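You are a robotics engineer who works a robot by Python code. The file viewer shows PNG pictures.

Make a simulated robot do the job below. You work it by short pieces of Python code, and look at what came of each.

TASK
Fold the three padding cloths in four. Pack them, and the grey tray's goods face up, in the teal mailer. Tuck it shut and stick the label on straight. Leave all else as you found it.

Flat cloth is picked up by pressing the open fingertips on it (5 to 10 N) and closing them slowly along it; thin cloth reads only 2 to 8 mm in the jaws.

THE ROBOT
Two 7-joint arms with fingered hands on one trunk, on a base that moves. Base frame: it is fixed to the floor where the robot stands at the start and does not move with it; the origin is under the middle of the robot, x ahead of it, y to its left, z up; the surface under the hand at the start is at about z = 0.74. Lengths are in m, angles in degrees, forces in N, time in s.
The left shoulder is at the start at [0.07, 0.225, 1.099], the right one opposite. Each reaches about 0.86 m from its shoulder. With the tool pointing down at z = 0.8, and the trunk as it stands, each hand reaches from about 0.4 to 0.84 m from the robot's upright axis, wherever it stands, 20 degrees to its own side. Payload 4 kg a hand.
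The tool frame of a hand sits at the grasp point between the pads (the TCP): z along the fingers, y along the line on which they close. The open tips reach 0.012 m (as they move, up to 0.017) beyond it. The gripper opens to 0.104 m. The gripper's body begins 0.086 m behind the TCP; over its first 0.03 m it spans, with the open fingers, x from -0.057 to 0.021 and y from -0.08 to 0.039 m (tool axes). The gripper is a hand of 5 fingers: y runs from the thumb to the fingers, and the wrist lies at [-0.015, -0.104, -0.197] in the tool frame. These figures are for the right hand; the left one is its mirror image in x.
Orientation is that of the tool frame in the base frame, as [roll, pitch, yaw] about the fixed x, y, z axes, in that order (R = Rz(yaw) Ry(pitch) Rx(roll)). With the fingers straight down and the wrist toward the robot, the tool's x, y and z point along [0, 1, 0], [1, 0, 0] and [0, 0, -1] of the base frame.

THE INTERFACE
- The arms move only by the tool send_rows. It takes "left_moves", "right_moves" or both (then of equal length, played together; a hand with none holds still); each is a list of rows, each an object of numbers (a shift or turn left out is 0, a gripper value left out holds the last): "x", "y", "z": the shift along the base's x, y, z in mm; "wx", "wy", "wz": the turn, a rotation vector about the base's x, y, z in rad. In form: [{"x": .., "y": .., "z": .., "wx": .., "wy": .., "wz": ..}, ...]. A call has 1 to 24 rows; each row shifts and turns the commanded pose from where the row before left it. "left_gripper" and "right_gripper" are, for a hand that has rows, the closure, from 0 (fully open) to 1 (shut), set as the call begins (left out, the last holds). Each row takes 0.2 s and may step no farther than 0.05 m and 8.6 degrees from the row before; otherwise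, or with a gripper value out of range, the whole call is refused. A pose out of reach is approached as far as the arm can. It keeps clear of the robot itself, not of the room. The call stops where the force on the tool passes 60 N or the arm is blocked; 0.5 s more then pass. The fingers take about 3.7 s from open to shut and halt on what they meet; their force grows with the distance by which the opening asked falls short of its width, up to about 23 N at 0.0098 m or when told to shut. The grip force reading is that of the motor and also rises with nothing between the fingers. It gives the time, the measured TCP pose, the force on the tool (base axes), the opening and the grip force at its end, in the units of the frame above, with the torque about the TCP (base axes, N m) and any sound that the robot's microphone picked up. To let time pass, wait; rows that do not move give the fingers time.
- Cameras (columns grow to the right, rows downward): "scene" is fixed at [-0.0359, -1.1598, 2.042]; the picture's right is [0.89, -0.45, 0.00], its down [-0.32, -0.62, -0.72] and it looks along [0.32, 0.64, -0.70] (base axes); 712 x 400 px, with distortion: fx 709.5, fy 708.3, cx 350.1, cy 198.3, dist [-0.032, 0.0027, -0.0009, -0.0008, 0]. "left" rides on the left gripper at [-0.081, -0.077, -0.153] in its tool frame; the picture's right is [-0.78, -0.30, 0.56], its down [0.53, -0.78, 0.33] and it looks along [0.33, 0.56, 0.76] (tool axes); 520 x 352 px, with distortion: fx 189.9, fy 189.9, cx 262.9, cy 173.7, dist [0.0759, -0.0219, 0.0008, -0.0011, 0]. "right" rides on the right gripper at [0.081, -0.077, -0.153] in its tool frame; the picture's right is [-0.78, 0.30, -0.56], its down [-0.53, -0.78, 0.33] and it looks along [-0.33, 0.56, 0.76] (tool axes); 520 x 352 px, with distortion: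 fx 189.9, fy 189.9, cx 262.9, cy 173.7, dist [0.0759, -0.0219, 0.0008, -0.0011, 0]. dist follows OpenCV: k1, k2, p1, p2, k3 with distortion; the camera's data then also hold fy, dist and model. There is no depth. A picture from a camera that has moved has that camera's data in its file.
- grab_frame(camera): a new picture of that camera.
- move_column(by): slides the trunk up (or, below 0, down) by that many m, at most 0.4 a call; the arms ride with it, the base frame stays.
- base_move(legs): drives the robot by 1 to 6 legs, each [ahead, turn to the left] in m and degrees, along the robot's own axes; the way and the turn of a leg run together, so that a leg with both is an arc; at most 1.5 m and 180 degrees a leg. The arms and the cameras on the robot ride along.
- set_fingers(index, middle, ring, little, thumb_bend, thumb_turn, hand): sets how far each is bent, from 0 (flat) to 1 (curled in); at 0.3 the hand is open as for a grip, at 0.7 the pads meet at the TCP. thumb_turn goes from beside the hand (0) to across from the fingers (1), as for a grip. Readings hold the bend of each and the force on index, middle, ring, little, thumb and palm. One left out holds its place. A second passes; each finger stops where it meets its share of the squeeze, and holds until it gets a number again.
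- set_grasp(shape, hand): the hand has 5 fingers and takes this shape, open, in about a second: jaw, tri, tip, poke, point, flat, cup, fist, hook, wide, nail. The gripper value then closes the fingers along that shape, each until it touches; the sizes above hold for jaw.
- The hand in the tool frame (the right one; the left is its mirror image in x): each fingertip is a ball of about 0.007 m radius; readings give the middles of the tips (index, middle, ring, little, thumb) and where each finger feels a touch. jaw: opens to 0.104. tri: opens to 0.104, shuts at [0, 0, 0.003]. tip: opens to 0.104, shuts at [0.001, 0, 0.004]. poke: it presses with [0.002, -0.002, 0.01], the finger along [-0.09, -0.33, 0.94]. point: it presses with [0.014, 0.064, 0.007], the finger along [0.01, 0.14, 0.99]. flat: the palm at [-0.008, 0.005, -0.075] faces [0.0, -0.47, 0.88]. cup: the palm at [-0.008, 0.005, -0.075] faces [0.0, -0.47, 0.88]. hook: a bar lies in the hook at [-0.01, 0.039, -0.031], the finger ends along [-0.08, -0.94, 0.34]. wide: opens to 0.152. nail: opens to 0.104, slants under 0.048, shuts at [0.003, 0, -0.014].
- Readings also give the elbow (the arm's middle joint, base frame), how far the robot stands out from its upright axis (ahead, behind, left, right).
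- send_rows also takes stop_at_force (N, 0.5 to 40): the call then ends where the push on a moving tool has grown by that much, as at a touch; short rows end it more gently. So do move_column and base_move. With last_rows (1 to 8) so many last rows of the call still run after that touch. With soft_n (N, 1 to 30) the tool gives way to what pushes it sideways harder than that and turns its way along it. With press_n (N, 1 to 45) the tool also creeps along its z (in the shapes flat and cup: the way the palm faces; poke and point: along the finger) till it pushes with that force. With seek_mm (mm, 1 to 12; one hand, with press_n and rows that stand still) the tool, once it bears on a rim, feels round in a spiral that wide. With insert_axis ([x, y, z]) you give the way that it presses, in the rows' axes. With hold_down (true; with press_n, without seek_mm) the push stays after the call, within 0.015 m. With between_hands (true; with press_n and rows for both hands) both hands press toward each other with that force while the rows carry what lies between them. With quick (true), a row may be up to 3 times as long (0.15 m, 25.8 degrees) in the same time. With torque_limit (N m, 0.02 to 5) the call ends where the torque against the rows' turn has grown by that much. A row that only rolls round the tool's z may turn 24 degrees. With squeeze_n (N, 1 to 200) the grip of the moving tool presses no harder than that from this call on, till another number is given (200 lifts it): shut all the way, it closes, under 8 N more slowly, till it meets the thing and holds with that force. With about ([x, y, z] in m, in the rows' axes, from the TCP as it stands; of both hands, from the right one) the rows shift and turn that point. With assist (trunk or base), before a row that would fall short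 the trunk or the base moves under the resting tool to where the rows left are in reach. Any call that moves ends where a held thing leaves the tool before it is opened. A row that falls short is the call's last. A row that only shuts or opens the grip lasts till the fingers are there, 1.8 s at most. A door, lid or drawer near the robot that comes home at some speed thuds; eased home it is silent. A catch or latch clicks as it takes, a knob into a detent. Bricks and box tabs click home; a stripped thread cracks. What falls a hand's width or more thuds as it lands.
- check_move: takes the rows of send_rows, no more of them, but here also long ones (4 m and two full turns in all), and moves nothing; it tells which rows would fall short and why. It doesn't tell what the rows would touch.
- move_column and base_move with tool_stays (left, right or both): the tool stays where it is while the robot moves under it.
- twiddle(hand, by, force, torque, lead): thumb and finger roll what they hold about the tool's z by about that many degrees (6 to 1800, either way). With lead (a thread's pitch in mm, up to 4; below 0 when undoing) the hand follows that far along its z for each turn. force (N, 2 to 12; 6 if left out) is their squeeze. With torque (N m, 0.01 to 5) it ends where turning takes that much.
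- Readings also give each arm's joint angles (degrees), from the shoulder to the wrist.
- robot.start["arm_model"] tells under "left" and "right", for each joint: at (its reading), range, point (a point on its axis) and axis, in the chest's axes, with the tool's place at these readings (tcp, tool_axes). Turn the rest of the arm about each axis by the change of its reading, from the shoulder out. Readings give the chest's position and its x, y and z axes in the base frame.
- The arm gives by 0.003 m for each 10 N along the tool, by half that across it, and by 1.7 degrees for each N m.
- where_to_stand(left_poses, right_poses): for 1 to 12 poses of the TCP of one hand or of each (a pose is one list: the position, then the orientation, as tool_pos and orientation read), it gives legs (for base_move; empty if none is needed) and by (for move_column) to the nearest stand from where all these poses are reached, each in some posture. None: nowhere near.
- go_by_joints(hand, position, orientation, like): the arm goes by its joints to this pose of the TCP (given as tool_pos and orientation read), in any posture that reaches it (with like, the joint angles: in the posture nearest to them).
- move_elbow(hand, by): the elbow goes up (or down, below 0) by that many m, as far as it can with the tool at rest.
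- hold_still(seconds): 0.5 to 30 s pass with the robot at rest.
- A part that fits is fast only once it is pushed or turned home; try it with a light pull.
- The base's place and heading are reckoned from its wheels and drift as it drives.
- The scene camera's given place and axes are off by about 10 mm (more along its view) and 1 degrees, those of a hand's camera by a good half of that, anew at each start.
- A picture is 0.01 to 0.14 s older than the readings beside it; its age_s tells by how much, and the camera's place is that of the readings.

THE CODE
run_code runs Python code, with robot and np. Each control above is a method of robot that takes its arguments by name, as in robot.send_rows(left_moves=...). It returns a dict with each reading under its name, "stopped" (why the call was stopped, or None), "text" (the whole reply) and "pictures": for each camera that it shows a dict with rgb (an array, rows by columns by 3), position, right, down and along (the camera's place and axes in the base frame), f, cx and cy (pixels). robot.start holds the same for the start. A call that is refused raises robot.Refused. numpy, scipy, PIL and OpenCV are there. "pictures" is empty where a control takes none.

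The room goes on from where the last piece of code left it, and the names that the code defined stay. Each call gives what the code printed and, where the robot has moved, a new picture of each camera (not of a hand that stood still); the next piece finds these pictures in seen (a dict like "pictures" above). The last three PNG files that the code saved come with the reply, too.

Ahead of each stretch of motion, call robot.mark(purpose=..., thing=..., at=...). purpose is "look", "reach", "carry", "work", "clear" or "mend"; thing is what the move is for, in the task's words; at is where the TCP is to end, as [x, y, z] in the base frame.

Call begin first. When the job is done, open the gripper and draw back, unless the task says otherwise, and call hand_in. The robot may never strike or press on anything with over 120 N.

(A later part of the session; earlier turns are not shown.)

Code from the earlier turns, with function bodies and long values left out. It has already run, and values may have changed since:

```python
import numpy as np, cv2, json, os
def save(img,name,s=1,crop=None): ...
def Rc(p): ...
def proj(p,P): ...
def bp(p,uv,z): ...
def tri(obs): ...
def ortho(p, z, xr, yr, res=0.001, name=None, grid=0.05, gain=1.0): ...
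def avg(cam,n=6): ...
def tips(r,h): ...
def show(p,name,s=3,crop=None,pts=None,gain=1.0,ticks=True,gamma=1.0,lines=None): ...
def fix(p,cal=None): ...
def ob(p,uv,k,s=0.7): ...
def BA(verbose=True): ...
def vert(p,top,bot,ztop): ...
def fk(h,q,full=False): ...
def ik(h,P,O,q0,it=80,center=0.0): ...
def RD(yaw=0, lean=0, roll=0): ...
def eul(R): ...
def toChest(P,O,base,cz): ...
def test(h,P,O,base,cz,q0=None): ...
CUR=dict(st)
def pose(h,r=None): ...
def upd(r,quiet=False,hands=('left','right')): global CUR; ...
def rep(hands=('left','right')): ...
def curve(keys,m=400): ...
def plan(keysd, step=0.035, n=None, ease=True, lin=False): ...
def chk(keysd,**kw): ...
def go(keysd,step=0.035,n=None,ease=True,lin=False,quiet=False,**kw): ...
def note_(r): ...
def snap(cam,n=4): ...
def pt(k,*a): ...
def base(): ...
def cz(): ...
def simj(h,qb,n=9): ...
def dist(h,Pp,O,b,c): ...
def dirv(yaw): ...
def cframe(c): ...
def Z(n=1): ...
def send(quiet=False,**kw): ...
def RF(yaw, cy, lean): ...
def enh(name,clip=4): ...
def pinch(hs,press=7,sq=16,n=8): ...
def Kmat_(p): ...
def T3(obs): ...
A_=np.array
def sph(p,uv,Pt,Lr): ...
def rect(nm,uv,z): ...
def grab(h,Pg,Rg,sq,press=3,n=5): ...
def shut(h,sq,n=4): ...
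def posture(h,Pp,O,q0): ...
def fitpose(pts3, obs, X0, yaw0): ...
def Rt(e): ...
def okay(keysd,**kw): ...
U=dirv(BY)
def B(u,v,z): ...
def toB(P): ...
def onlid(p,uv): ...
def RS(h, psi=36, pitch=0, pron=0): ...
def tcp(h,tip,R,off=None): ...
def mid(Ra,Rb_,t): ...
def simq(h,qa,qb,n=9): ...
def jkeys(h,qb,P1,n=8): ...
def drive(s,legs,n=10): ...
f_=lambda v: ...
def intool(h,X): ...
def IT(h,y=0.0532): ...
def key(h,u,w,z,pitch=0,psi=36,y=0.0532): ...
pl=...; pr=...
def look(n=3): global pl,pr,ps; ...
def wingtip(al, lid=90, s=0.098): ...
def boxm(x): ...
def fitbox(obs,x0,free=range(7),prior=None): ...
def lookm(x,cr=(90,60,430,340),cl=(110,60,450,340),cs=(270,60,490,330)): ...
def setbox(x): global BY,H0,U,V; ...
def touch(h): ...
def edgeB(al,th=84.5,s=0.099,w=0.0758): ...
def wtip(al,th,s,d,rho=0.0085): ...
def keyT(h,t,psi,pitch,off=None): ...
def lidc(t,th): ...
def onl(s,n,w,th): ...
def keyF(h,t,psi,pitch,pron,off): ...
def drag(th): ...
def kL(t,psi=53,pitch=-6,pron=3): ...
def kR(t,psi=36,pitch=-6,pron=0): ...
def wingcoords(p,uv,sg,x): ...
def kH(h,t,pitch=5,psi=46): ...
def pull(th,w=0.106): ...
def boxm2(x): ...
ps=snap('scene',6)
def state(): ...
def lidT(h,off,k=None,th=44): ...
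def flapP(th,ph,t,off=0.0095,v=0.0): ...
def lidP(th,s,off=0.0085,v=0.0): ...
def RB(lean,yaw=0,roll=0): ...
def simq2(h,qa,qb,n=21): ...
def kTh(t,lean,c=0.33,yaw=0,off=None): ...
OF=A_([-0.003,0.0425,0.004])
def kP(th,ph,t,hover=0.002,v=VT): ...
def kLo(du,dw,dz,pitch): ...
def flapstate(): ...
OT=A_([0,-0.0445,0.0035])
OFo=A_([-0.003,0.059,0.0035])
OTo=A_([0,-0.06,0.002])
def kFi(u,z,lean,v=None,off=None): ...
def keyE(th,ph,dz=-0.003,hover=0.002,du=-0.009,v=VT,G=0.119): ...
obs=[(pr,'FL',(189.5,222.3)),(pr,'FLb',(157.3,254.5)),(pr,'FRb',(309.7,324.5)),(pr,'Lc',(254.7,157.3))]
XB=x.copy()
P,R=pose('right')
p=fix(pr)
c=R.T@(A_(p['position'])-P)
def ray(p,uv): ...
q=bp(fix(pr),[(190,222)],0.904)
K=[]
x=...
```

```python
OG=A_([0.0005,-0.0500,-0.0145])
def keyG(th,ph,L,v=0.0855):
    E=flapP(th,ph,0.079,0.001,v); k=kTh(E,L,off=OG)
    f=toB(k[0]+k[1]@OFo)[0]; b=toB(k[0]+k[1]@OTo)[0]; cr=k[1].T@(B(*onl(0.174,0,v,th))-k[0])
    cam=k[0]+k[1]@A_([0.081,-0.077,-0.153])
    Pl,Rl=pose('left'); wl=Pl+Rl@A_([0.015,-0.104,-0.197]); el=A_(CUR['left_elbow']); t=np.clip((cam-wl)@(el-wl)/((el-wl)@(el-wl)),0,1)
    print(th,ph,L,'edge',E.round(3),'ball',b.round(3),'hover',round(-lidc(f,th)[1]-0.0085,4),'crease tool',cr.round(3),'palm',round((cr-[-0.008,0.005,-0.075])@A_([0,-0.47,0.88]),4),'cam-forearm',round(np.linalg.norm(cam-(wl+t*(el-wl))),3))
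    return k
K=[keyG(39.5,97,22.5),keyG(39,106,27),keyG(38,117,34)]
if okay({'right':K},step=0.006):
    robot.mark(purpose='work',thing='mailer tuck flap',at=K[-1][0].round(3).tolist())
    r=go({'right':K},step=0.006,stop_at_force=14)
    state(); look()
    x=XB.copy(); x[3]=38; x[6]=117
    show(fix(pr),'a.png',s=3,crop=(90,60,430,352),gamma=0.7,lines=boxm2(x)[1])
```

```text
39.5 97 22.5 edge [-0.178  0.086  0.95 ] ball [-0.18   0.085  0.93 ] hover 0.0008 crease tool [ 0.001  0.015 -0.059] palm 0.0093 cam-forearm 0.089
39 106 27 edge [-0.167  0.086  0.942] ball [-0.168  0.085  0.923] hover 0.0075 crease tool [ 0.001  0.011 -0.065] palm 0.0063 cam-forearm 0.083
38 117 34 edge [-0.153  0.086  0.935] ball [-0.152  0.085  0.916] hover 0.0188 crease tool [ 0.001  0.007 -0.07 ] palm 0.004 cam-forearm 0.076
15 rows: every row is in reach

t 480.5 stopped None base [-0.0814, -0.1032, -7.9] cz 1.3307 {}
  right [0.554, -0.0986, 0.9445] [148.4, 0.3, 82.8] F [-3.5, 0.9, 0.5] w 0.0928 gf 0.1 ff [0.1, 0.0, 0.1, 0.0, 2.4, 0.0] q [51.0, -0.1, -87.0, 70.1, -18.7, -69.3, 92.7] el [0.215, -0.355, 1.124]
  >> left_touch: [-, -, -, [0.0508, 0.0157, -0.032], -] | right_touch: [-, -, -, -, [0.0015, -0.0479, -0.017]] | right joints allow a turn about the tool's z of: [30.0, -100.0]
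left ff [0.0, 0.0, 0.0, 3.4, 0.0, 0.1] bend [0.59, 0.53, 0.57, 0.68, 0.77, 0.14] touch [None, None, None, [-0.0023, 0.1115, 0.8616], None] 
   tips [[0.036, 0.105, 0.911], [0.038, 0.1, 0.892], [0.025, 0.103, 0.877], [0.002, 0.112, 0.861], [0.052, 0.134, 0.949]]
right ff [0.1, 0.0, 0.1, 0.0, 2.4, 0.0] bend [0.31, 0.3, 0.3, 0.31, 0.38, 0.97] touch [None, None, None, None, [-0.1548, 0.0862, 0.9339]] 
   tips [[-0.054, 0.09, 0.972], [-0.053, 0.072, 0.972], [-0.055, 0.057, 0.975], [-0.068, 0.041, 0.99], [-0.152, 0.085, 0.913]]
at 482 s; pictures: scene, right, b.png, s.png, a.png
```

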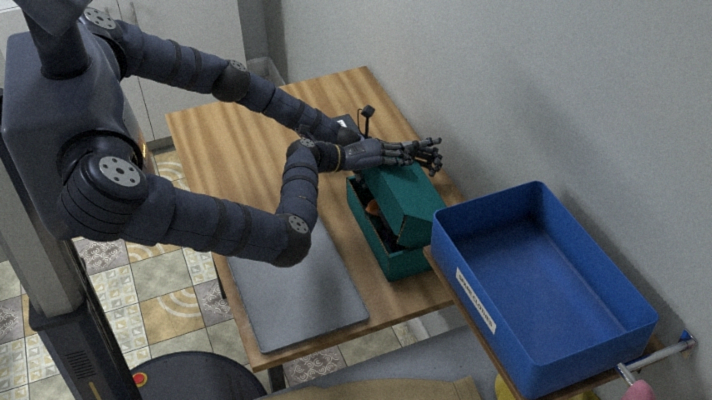

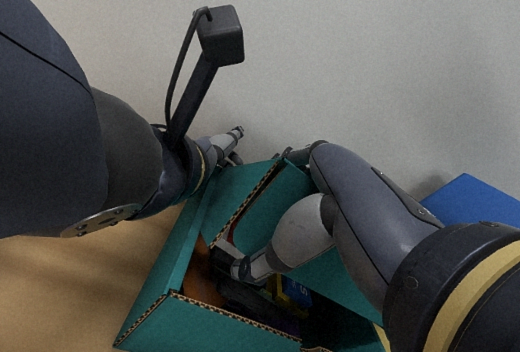

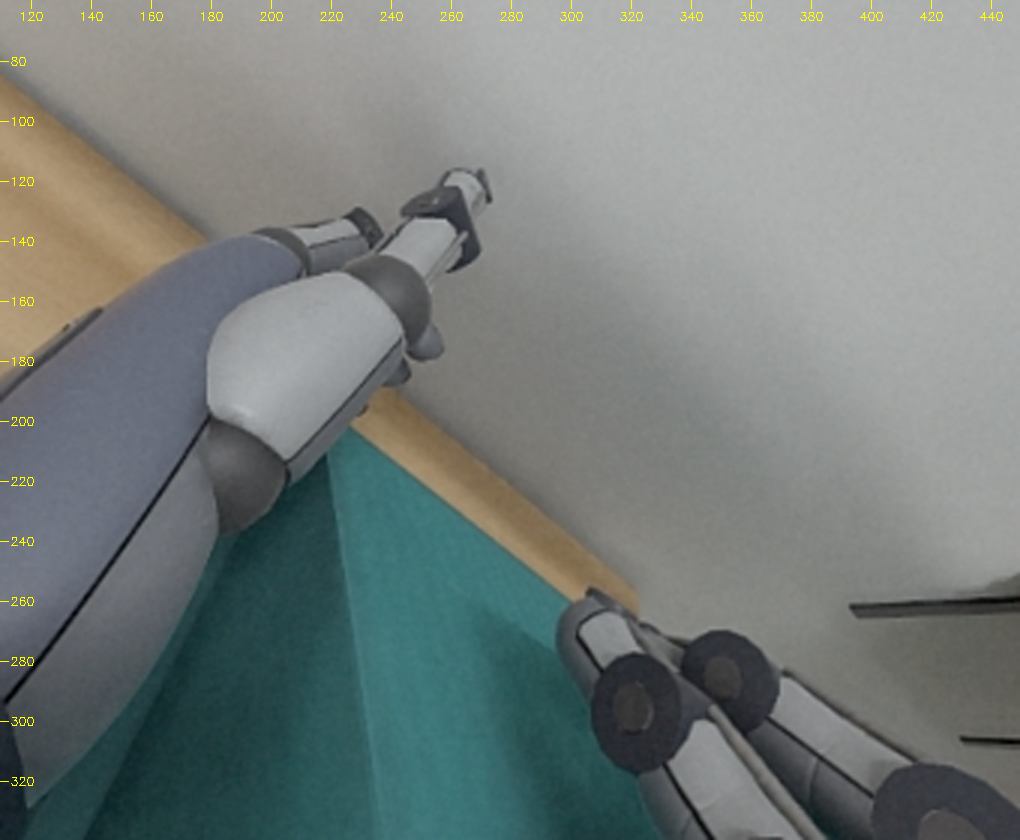

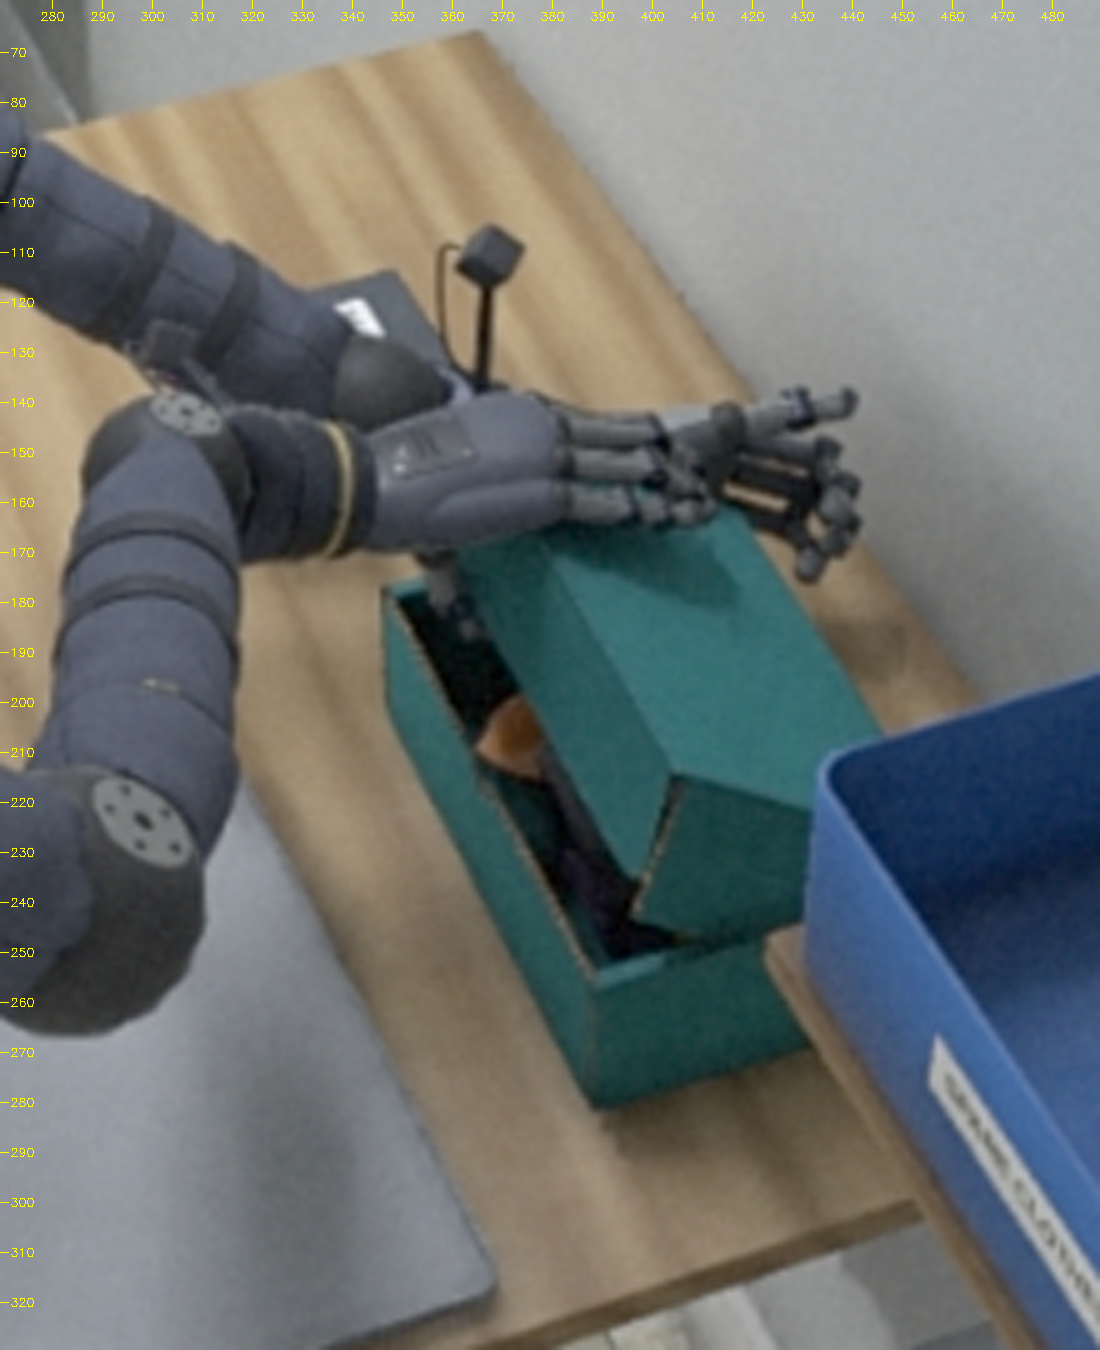

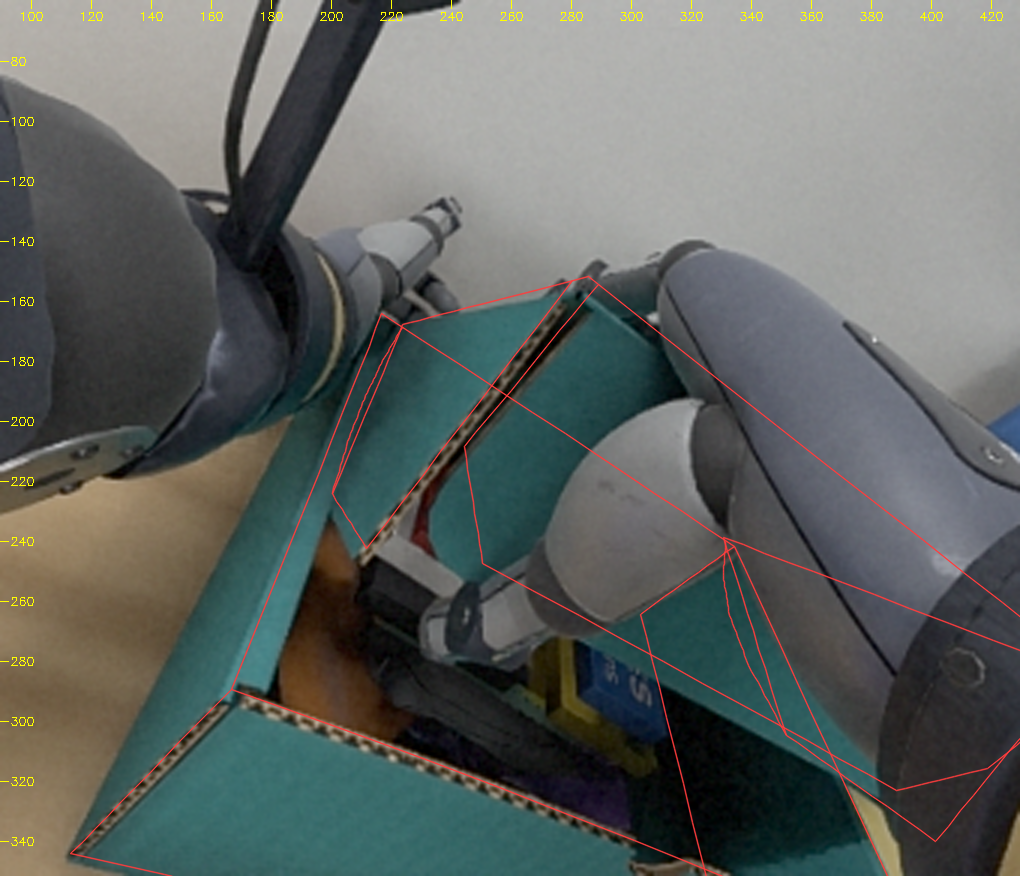

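```python
robot.mark(purpose='work',thing='mailer tuck flap',at=pose('right')[0].round(3).tolist())
r=upd(robot.hold_still(seconds=4),True); state(); print(r['right_force'] if 'right_force' in r else [k for k in r if 'force' in k])
OG=A_([0.001,-0.0485,-0.0165])
K=[keyG(38,106,28),keyG(38,92,24),keyG(37.5,78,20),keyG(37,66,16)]
print(okay({'right':K},step=0.010))
```

```text
left ff [0.0, 0.0, 0.0, 3.4, 0.0, 0.0] bend [0.59, 0.53, 0.57, 0.68, 0.77, 0.14] touch [None, None, None, [-0.0019, 0.1111, 0.8602], None] 
   tips [[0.036, 0.104, 0.91], [0.037, 0.1, 0.891], [0.025, 0.102, 0.876], [0.003, 0.113, 0.86], [0.052, 0.134, 0.948]]
right ff [0.0, 0.0, 0.1, 0.1, 1.7, 0.0] bend [0.31, 0.3, 0.3, 0.31, 0.38, 0.97] touch [None, None, None, None, [-0.1556, 0.0851, 0.9344]] 
   tips [[-0.054, 0.09, 0.973], [-0.053, 0.072, 0.973], [-0.055, 0.057, 0.976], [-0.067, 0.041, 0.99], [-0.152, 0.086, 0.915]]
['left_ft_force', 'left_mean force', 'left_finger_force', 'left_finger forces', 'right_ft_force', 'right_mean force', 'right_finger_force', 'right_finger forces']
38 106 28 edge [-0.168  0.086  0.939] ball [-0.169  0.084  0.918] hover 0.0054 crease tool [ 0.001  0.013 -0.067] palm 0.0039 cam-forearm 0.081
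38 92 24 edge [-0.184  0.086  0.949] ball [-0.187  0.084  0.927] hover -0.0019 crease tool [ 0.001  0.02  -0.055] palm 0.0102 cam-forearm 0.087
37.5 78 20 edge [-0.199  0.086  0.96 ] ball [-0.203  0.084  0.939] hover -0.0056 crease tool [ 0.001  0.026 -0.043] palm 0.0182 cam-forearm 0.094
37 66 16 edge [-0.209  0.086  0.972] ball [-0.214  0.084  0.951] hover -0.0064 crease tool [ 0.001  0.029 -0.033] palm 0.0256 cam-forearm 0.101
10 rows: every row is in reach

True
at 486 s; pictures: scene
```

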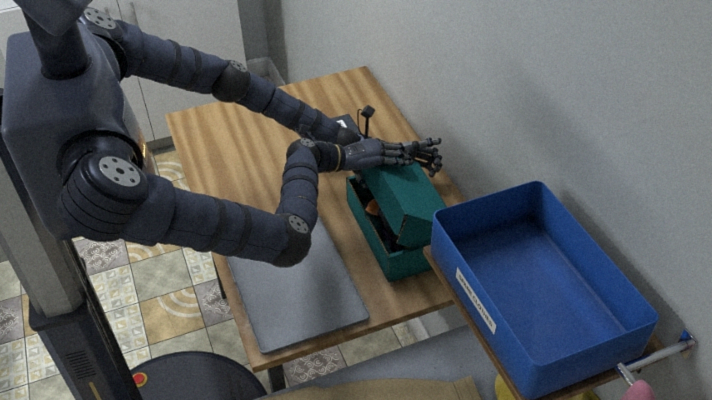

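```python
K=[keyG(38,106,29),keyG(37.5,92,26),keyG(37,78,23),keyG(36.5,66,19.5)]
if okay({'right':K},step=0.011):
    robot.mark(purpose='work',thing='mailer tuck flap',at=K[-1][0].round(3).tolist())
    r=go({'right':K},step=0.011)
    state(); look()
    x=XB.copy(); x[3]=36.5; x[6]=66
    show(fix(pr),'a.png',s=3,crop=(90,60,430,352),gamma=0.7,lines=boxm2(x)[1])
```

```text
38 106 29 edge [-0.168  0.086  0.939] ball [-0.169  0.084  0.918] hover 0.0065 crease tool [ 0.001  0.014 -0.065] palm 0.0044 cam-forearm 0.08
37.5 92 26 edge [-0.185  0.086  0.947] ball [-0.187  0.084  0.926] hover -0.0002 crease tool [ 0.001  0.021 -0.053] palm 0.0114 cam-forearm 0.085
37 78 23 edge [-0.199  0.086  0.959] ball [-0.203  0.084  0.937] hover -0.0025 crease tool [ 0.001  0.027 -0.04 ] palm 0.0205 cam-forearm 0.091
36.5 66 19.5 edge [-0.209  0.086  0.97 ] ball [-0.214  0.084  0.949] hover -0.0023 crease tool [ 0.001  0.029 -0.029] palm 0.0288 cam-forearm 0.098
8 rows: every row is in reach

t 490.3 stopped None base [-0.0814, -0.1032, -7.9] cz 1.33 {}
  right [0.5021, -0.0928, 0.9713] [160.0, -0.1, 83.3] F [1.8, -0.5, -2.1] w 0.0941 gf 0.2 ff [0.8, 1.3, 0.0, 0.1, 0.9, 0.0] q [52.2, 3.4, -82.7, 85.1, -4.2, -79.8, 82.5] el [0.218, -0.376, 1.129]
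  >> left_touch: [-, -, -, [0.0514, 0.0153, -0.0326], -] | right_touch: [[0.006, 0.0541, 0.0064], [-0.0113, 0.0554, 0.0075], -, -, [0.0013, -0.0471, -0.017]] | right joints allow a turn about the tool's z of: [40.0, -80.0]
left ff [0.0, 0.1, 0.0, 1.0, 0.0, 0.0] bend [0.59, 0.53, 0.57, 0.68, 0.77, 0.14] touch [None, None, None, [-0.0043, 0.1114, 0.8593], None] 
   tips [[0.036, 0.104, 0.908], [0.037, 0.1, 0.89], [0.024, 0.102, 0.875], [0.0, 0.112, 0.859], [0.051, 0.134, 0.947]]
right ff [0.8, 1.3, 0.0, 0.1, 0.9, 0.0] bend [0.29, 0.29, 0.3, 0.31, 0.38, 0.97] touch [[-0.1043, 0.09, 0.9838], [-0.1027, 0.0727, 0.9832], None, None, [-0.2074, 0.0853, 0.9712]] 
   tips [[-0.101, 0.09, 0.99], [-0.1, 0.073, 0.988], [-0.102, 0.057, 0.991], [-0.111, 0.04, 1.008], [-0.208, 0.085, 0.951]]
at 491 s; pictures: scene, right, b.png, s.png, a.png
```

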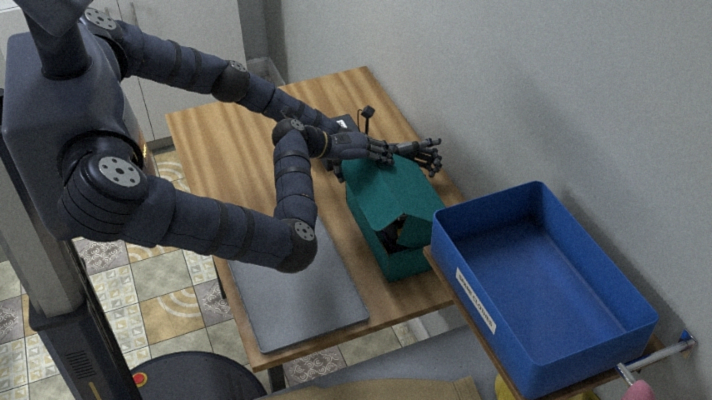

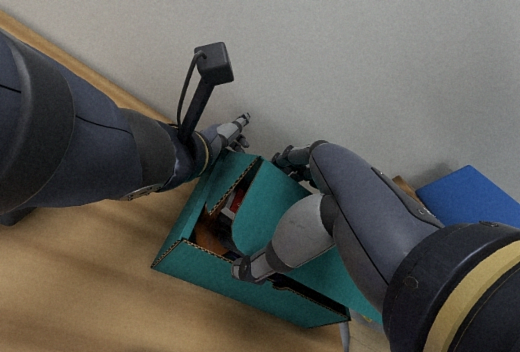

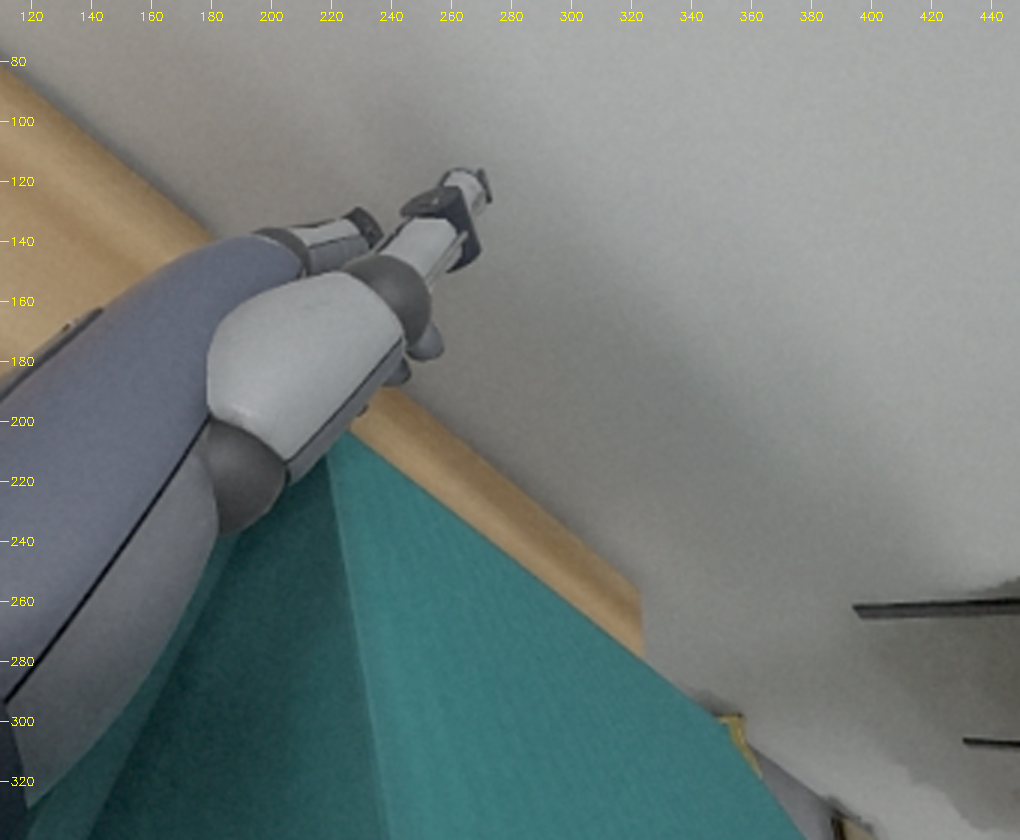

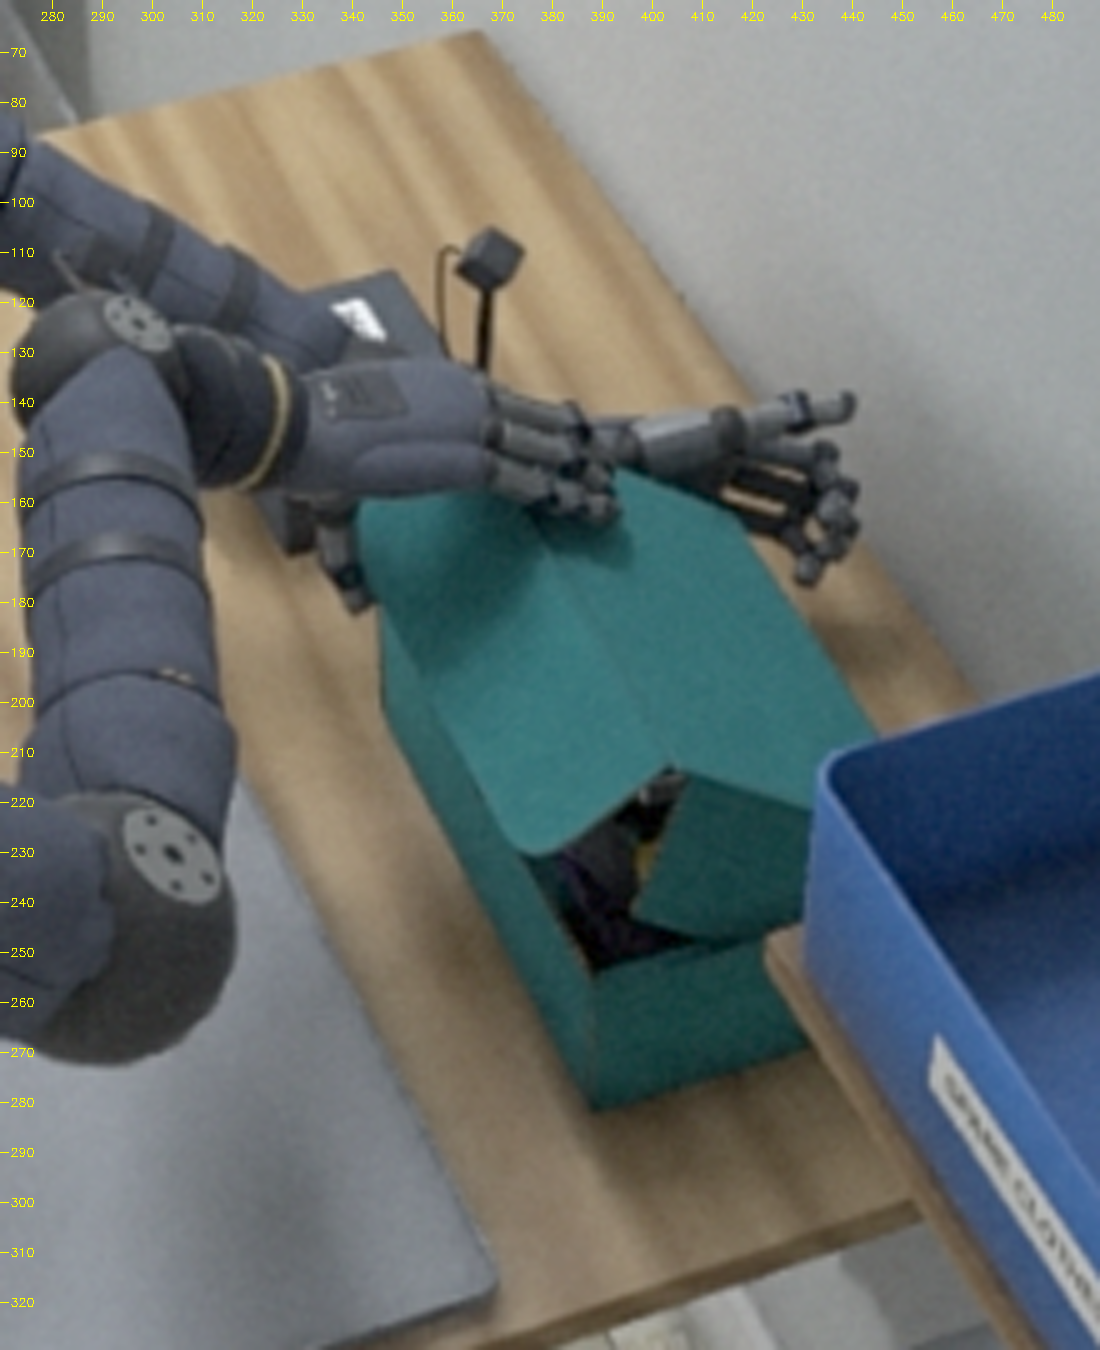

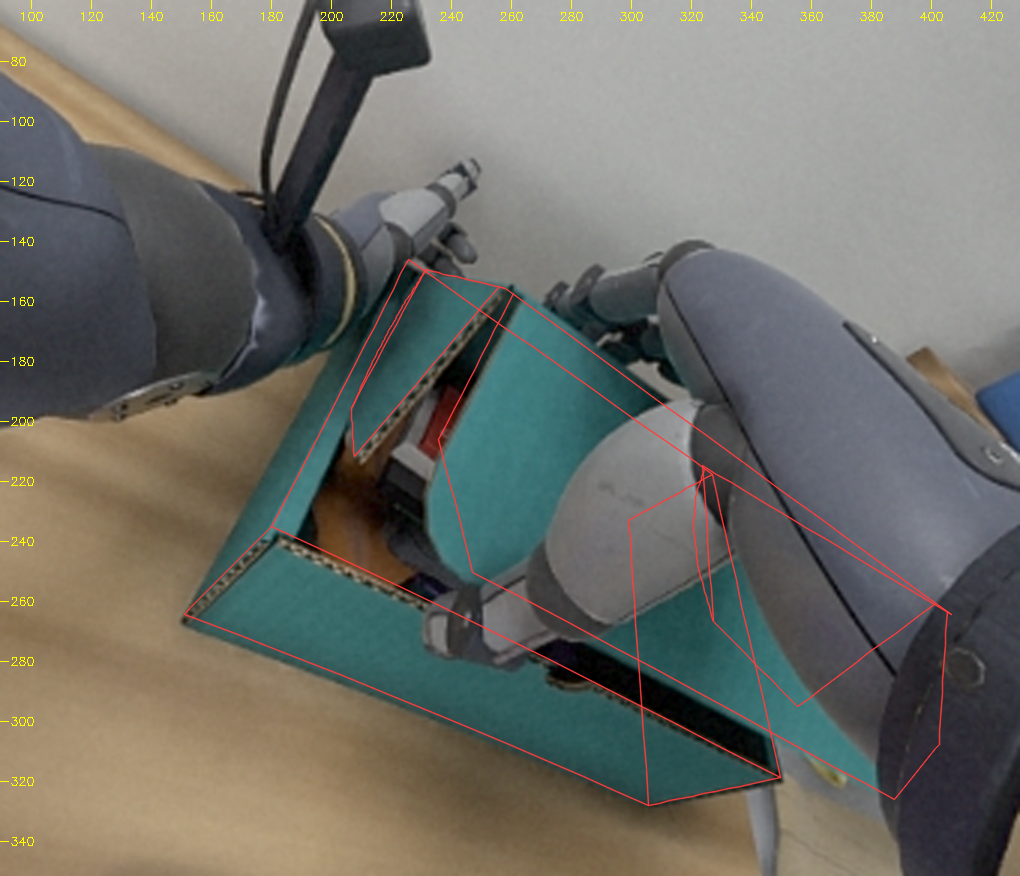

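```python
obs=[(pr,'FL',(182,237.5)),(pr,'FLb',(150.2,267.5)),(pr,'FRb',(306,329)),(pr,'FR',(351,320)),(pr,'Lc',(259.7,155))]
x=fitbox(obs,[XB[0],XB[1],XB[2],37,89,88,66],free=[0,1,2,3]); print(toB([x[0],x[1],0.905]))
xb=XB.copy(); xb[:2]=(XB[:2]-0.002*U[:2]); XB=xb; setbox(XB)
OTn=A_([0,-0.0575,0.002])
K1=[kTh((-0.224,0.085,0.965),20,off=OTn),kTh((-0.233,0.085,0.990),17,off=OTn)]
K2=[kTh((-0.209,0.085,1.004),11,off=OT)]
for k,o in((K1[0],OFo),(K1[1],OFo),(K2[0],OF),(K2[0],OFo)): print(np.round(lidc(toB(k[0]+k[1]@o)[0],37.5),4))
if okay({'right':K1+K2},step=0.014):
    robot.mark(purpose='reach',thing='mailer tuck flap',at=K2[-1][0].round(3).tolist())
    r=go({'right':K1},step=0.014,quiet=True)
    print(r['stopped'])
    r=go({'right':K2},n=6,right_gripper=0.33)
    state(); print(CUR['right_fingertips']); look()
    x=XB.copy(); x[3]=37.5; x[6]=58
    show(fix(pr),'a.png',s=3,crop=(90,60,430,352),gamma=0.7,lines=boxm2(x)[1])
```

```text
fit [ 0.6469 -0.1949] [-6.4 37.3 89.  88.  66. ] res [-1.6  0.3  0.8 -0.8  0.5 -0.  -0.4 -0.1  0.7  0.5]
[[-1.60e-03 -5.00e-04  9.05e-01]]
[ 0.1503 -0.0087]
[ 0.1677 -0.0195]
[ 0.168  -0.0161]
[ 0.1575 -0.0288]
7 rows: every row is in reach

None
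t 496.7 stopped None base [-0.0815, -0.1032, -7.9] cz 1.3308 {}
  right [0.491, -0.0893, 1.0195] [168.4, 0.0, 83.7] F [-1.7, 1.5, 3.9] w 0.0781 gf 20.4 ff [10.7, 6.3, 3.9, 0.1, 22.1, 0.1] q [56.2, 2.6, -76.1, 89.0, 8.5, -86.9, 74.3] el [0.233, -0.374, 1.151]
  >> right_touch: [[0.0056, 0.0404, 0.0061], [-0.011, 0.0414, 0.0056], [-0.0266, 0.0395, 0.0021], -, [0.0013, -0.0437, -0.0002]] | right joints allow a turn about the tool's z of: [50.0, -150.0]
left ff [0.1, 0.0, 0.0, 0.1, 0.0, 0.0] bend [0.59, 0.53, 0.57, 0.68, 0.77, 0.14] touch [None, None, None, None, None] 
   tips [[0.036, 0.105, 0.909], [0.038, 0.1, 0.891], [0.025, 0.102, 0.876], [0.004, 0.112, 0.864], [0.052, 0.134, 0.948]]
right ff [10.7, 6.3, 3.9, 0.1, 22.1, 0.1] bend [0.41, 0.4, 0.42, 0.46, 0.4, 0.99] touch [[-0.126, 0.0921, 1.0216], [-0.125, 0.0755, 1.0223], [-0.1275, 0.0599, 1.0254], None, [-0.2097, 0.0872, 1.0109]] 
   tips [[-0.122, 0.093, 1.025], [-0.12, 0.075, 1.025], [-0.124, 0.06, 1.028], [-0.127, 0.045, 1.04], [-0.213, 0.085, 1.007]]
[[0.0066, 0.045, 0.0038], [-0.0112, 0.0467, 0.0044], [-0.0268, 0.0438, 0.0004], [-0.0413, 0.0425, -0.0121], [-0.0005, -0.0483, 0.0033]]
at 497 s; pictures: scene, right, b.png, s.png, a.png
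```

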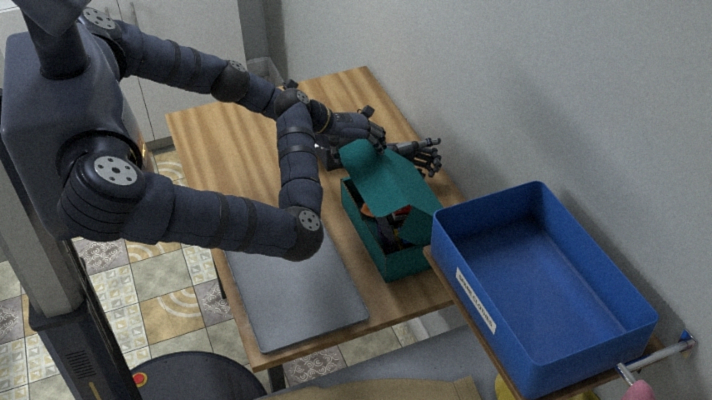

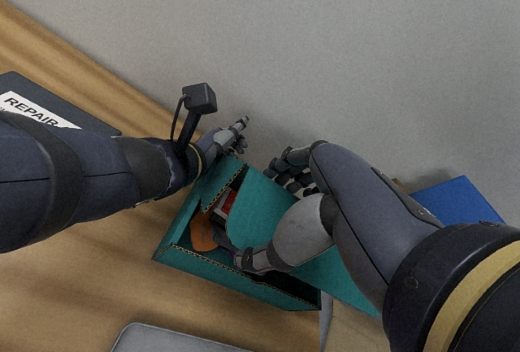

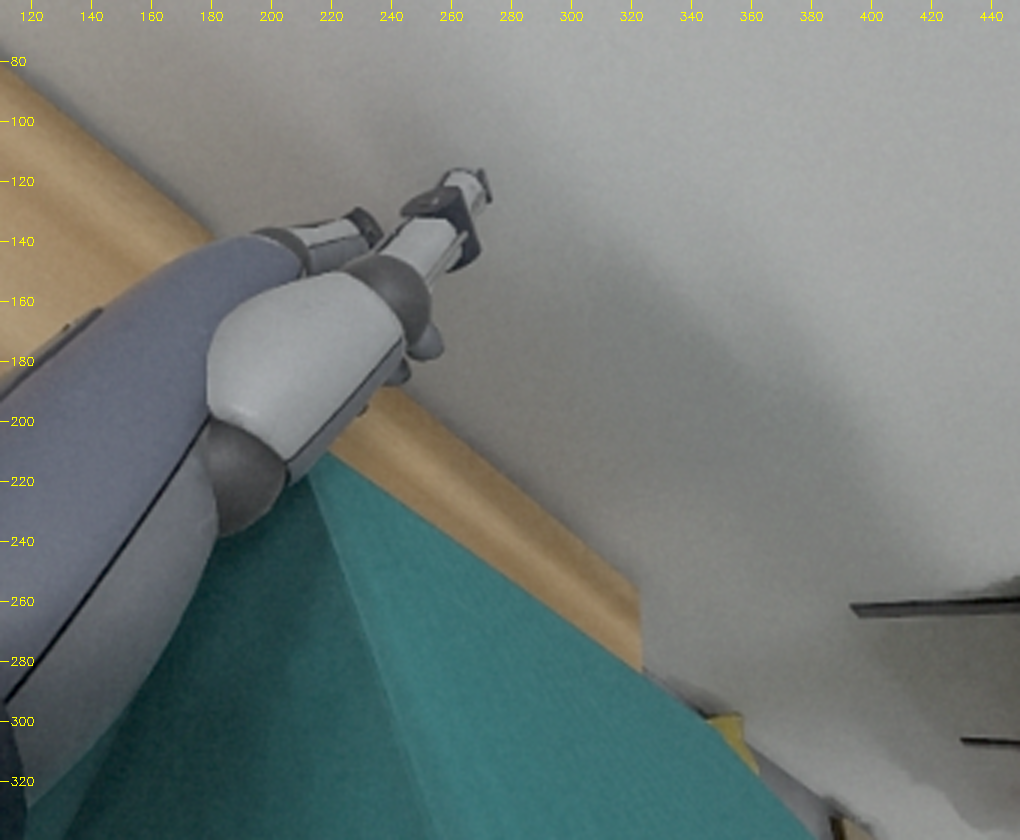

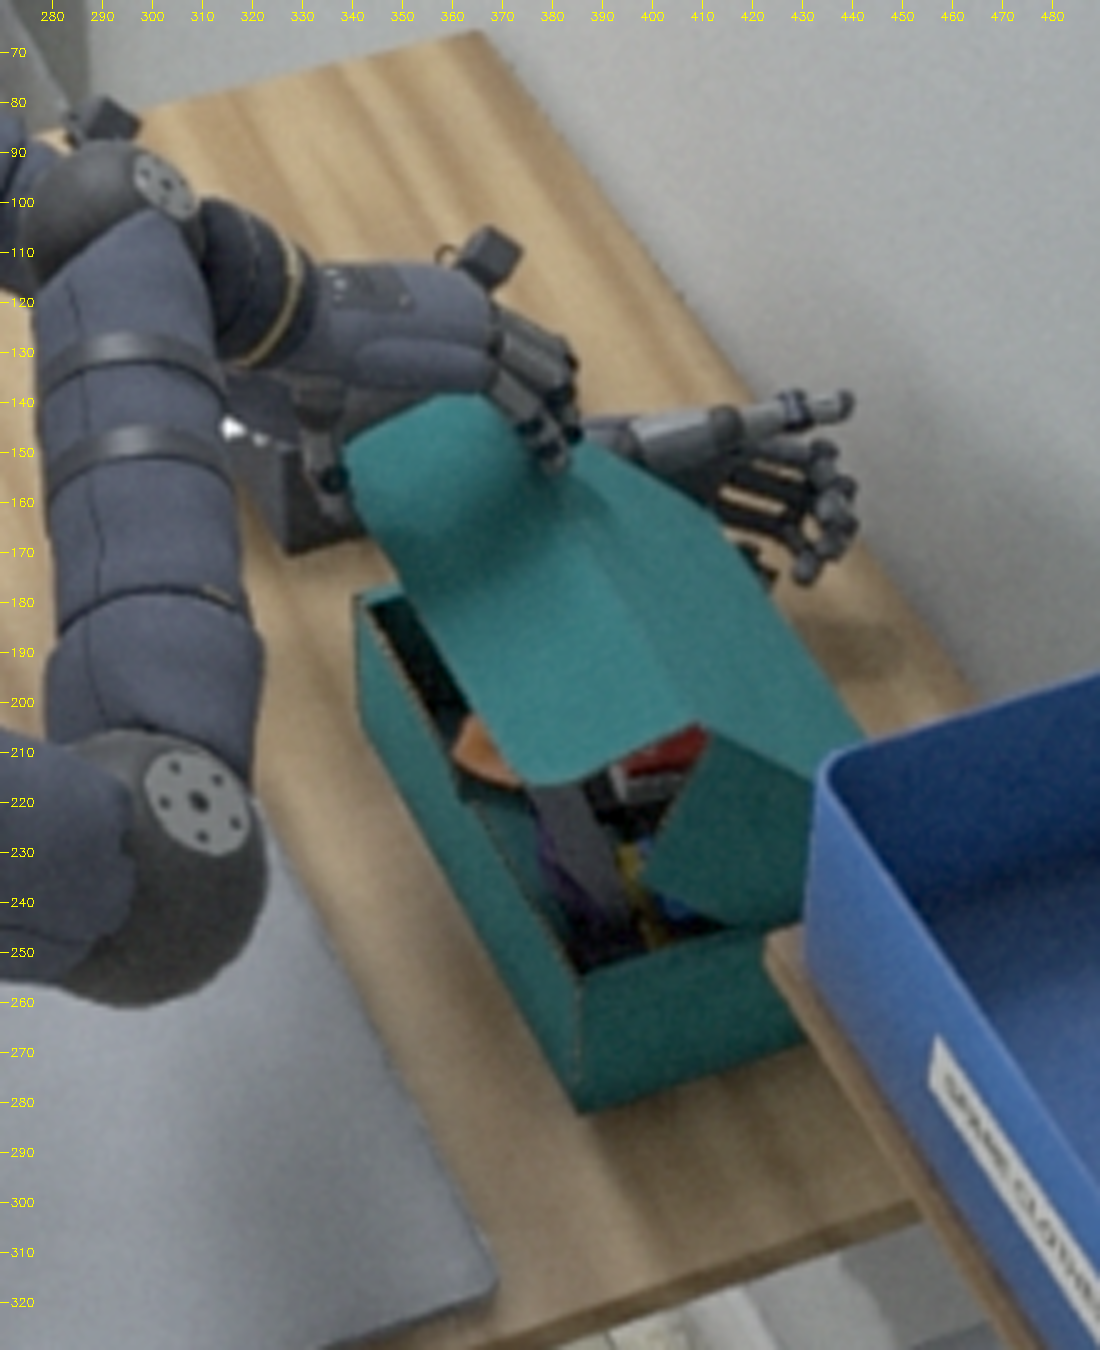

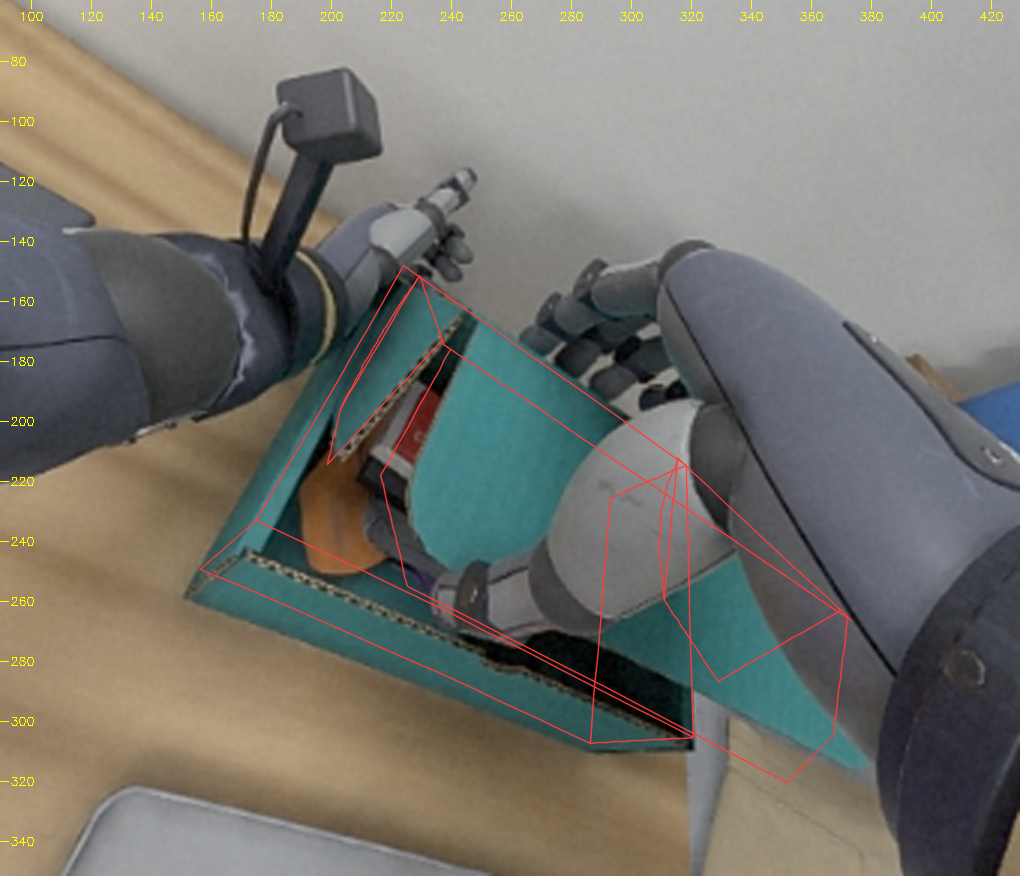

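```python
obs=[(pr,'FL',(171,243.3)),(pr,'FLb',(152.3,259)),(pr,'FRb',(286.7,311)),(pr,'FR',(321,309.7)),(pr,'Lc',(246.7,162.7))]
x=fitbox(obs,[XB[0],XB[1],XB[2],45,89,88,58],free=[0,1,2,3]); print(toB([x[0],x[1],0.905]))
show(fix(pr),'a.png',s=3,crop=(90,60,430,352),gamma=0.7,lines=boxm2(x)[1])
show(fix(ps),'s.png',s=6,crop=(310,120,470,300),gamma=0.7,lines=boxm2(x)[1])
show(fix(pl),'b.png',s=2,gamma=0.7,lines=boxm2(x)[1])
```

```text
fit [ 0.638  -0.1896] [-5.1 45.6 89.  88.  58. ] res [-0.7  0.  -0.4 -0.7 -0.3 -0.2  0.3 -0.2  0.9  0.6]
[[-0.0091  0.0038  0.905 ]]
at 497 s; pictures: a.png, s.png, b.png
```

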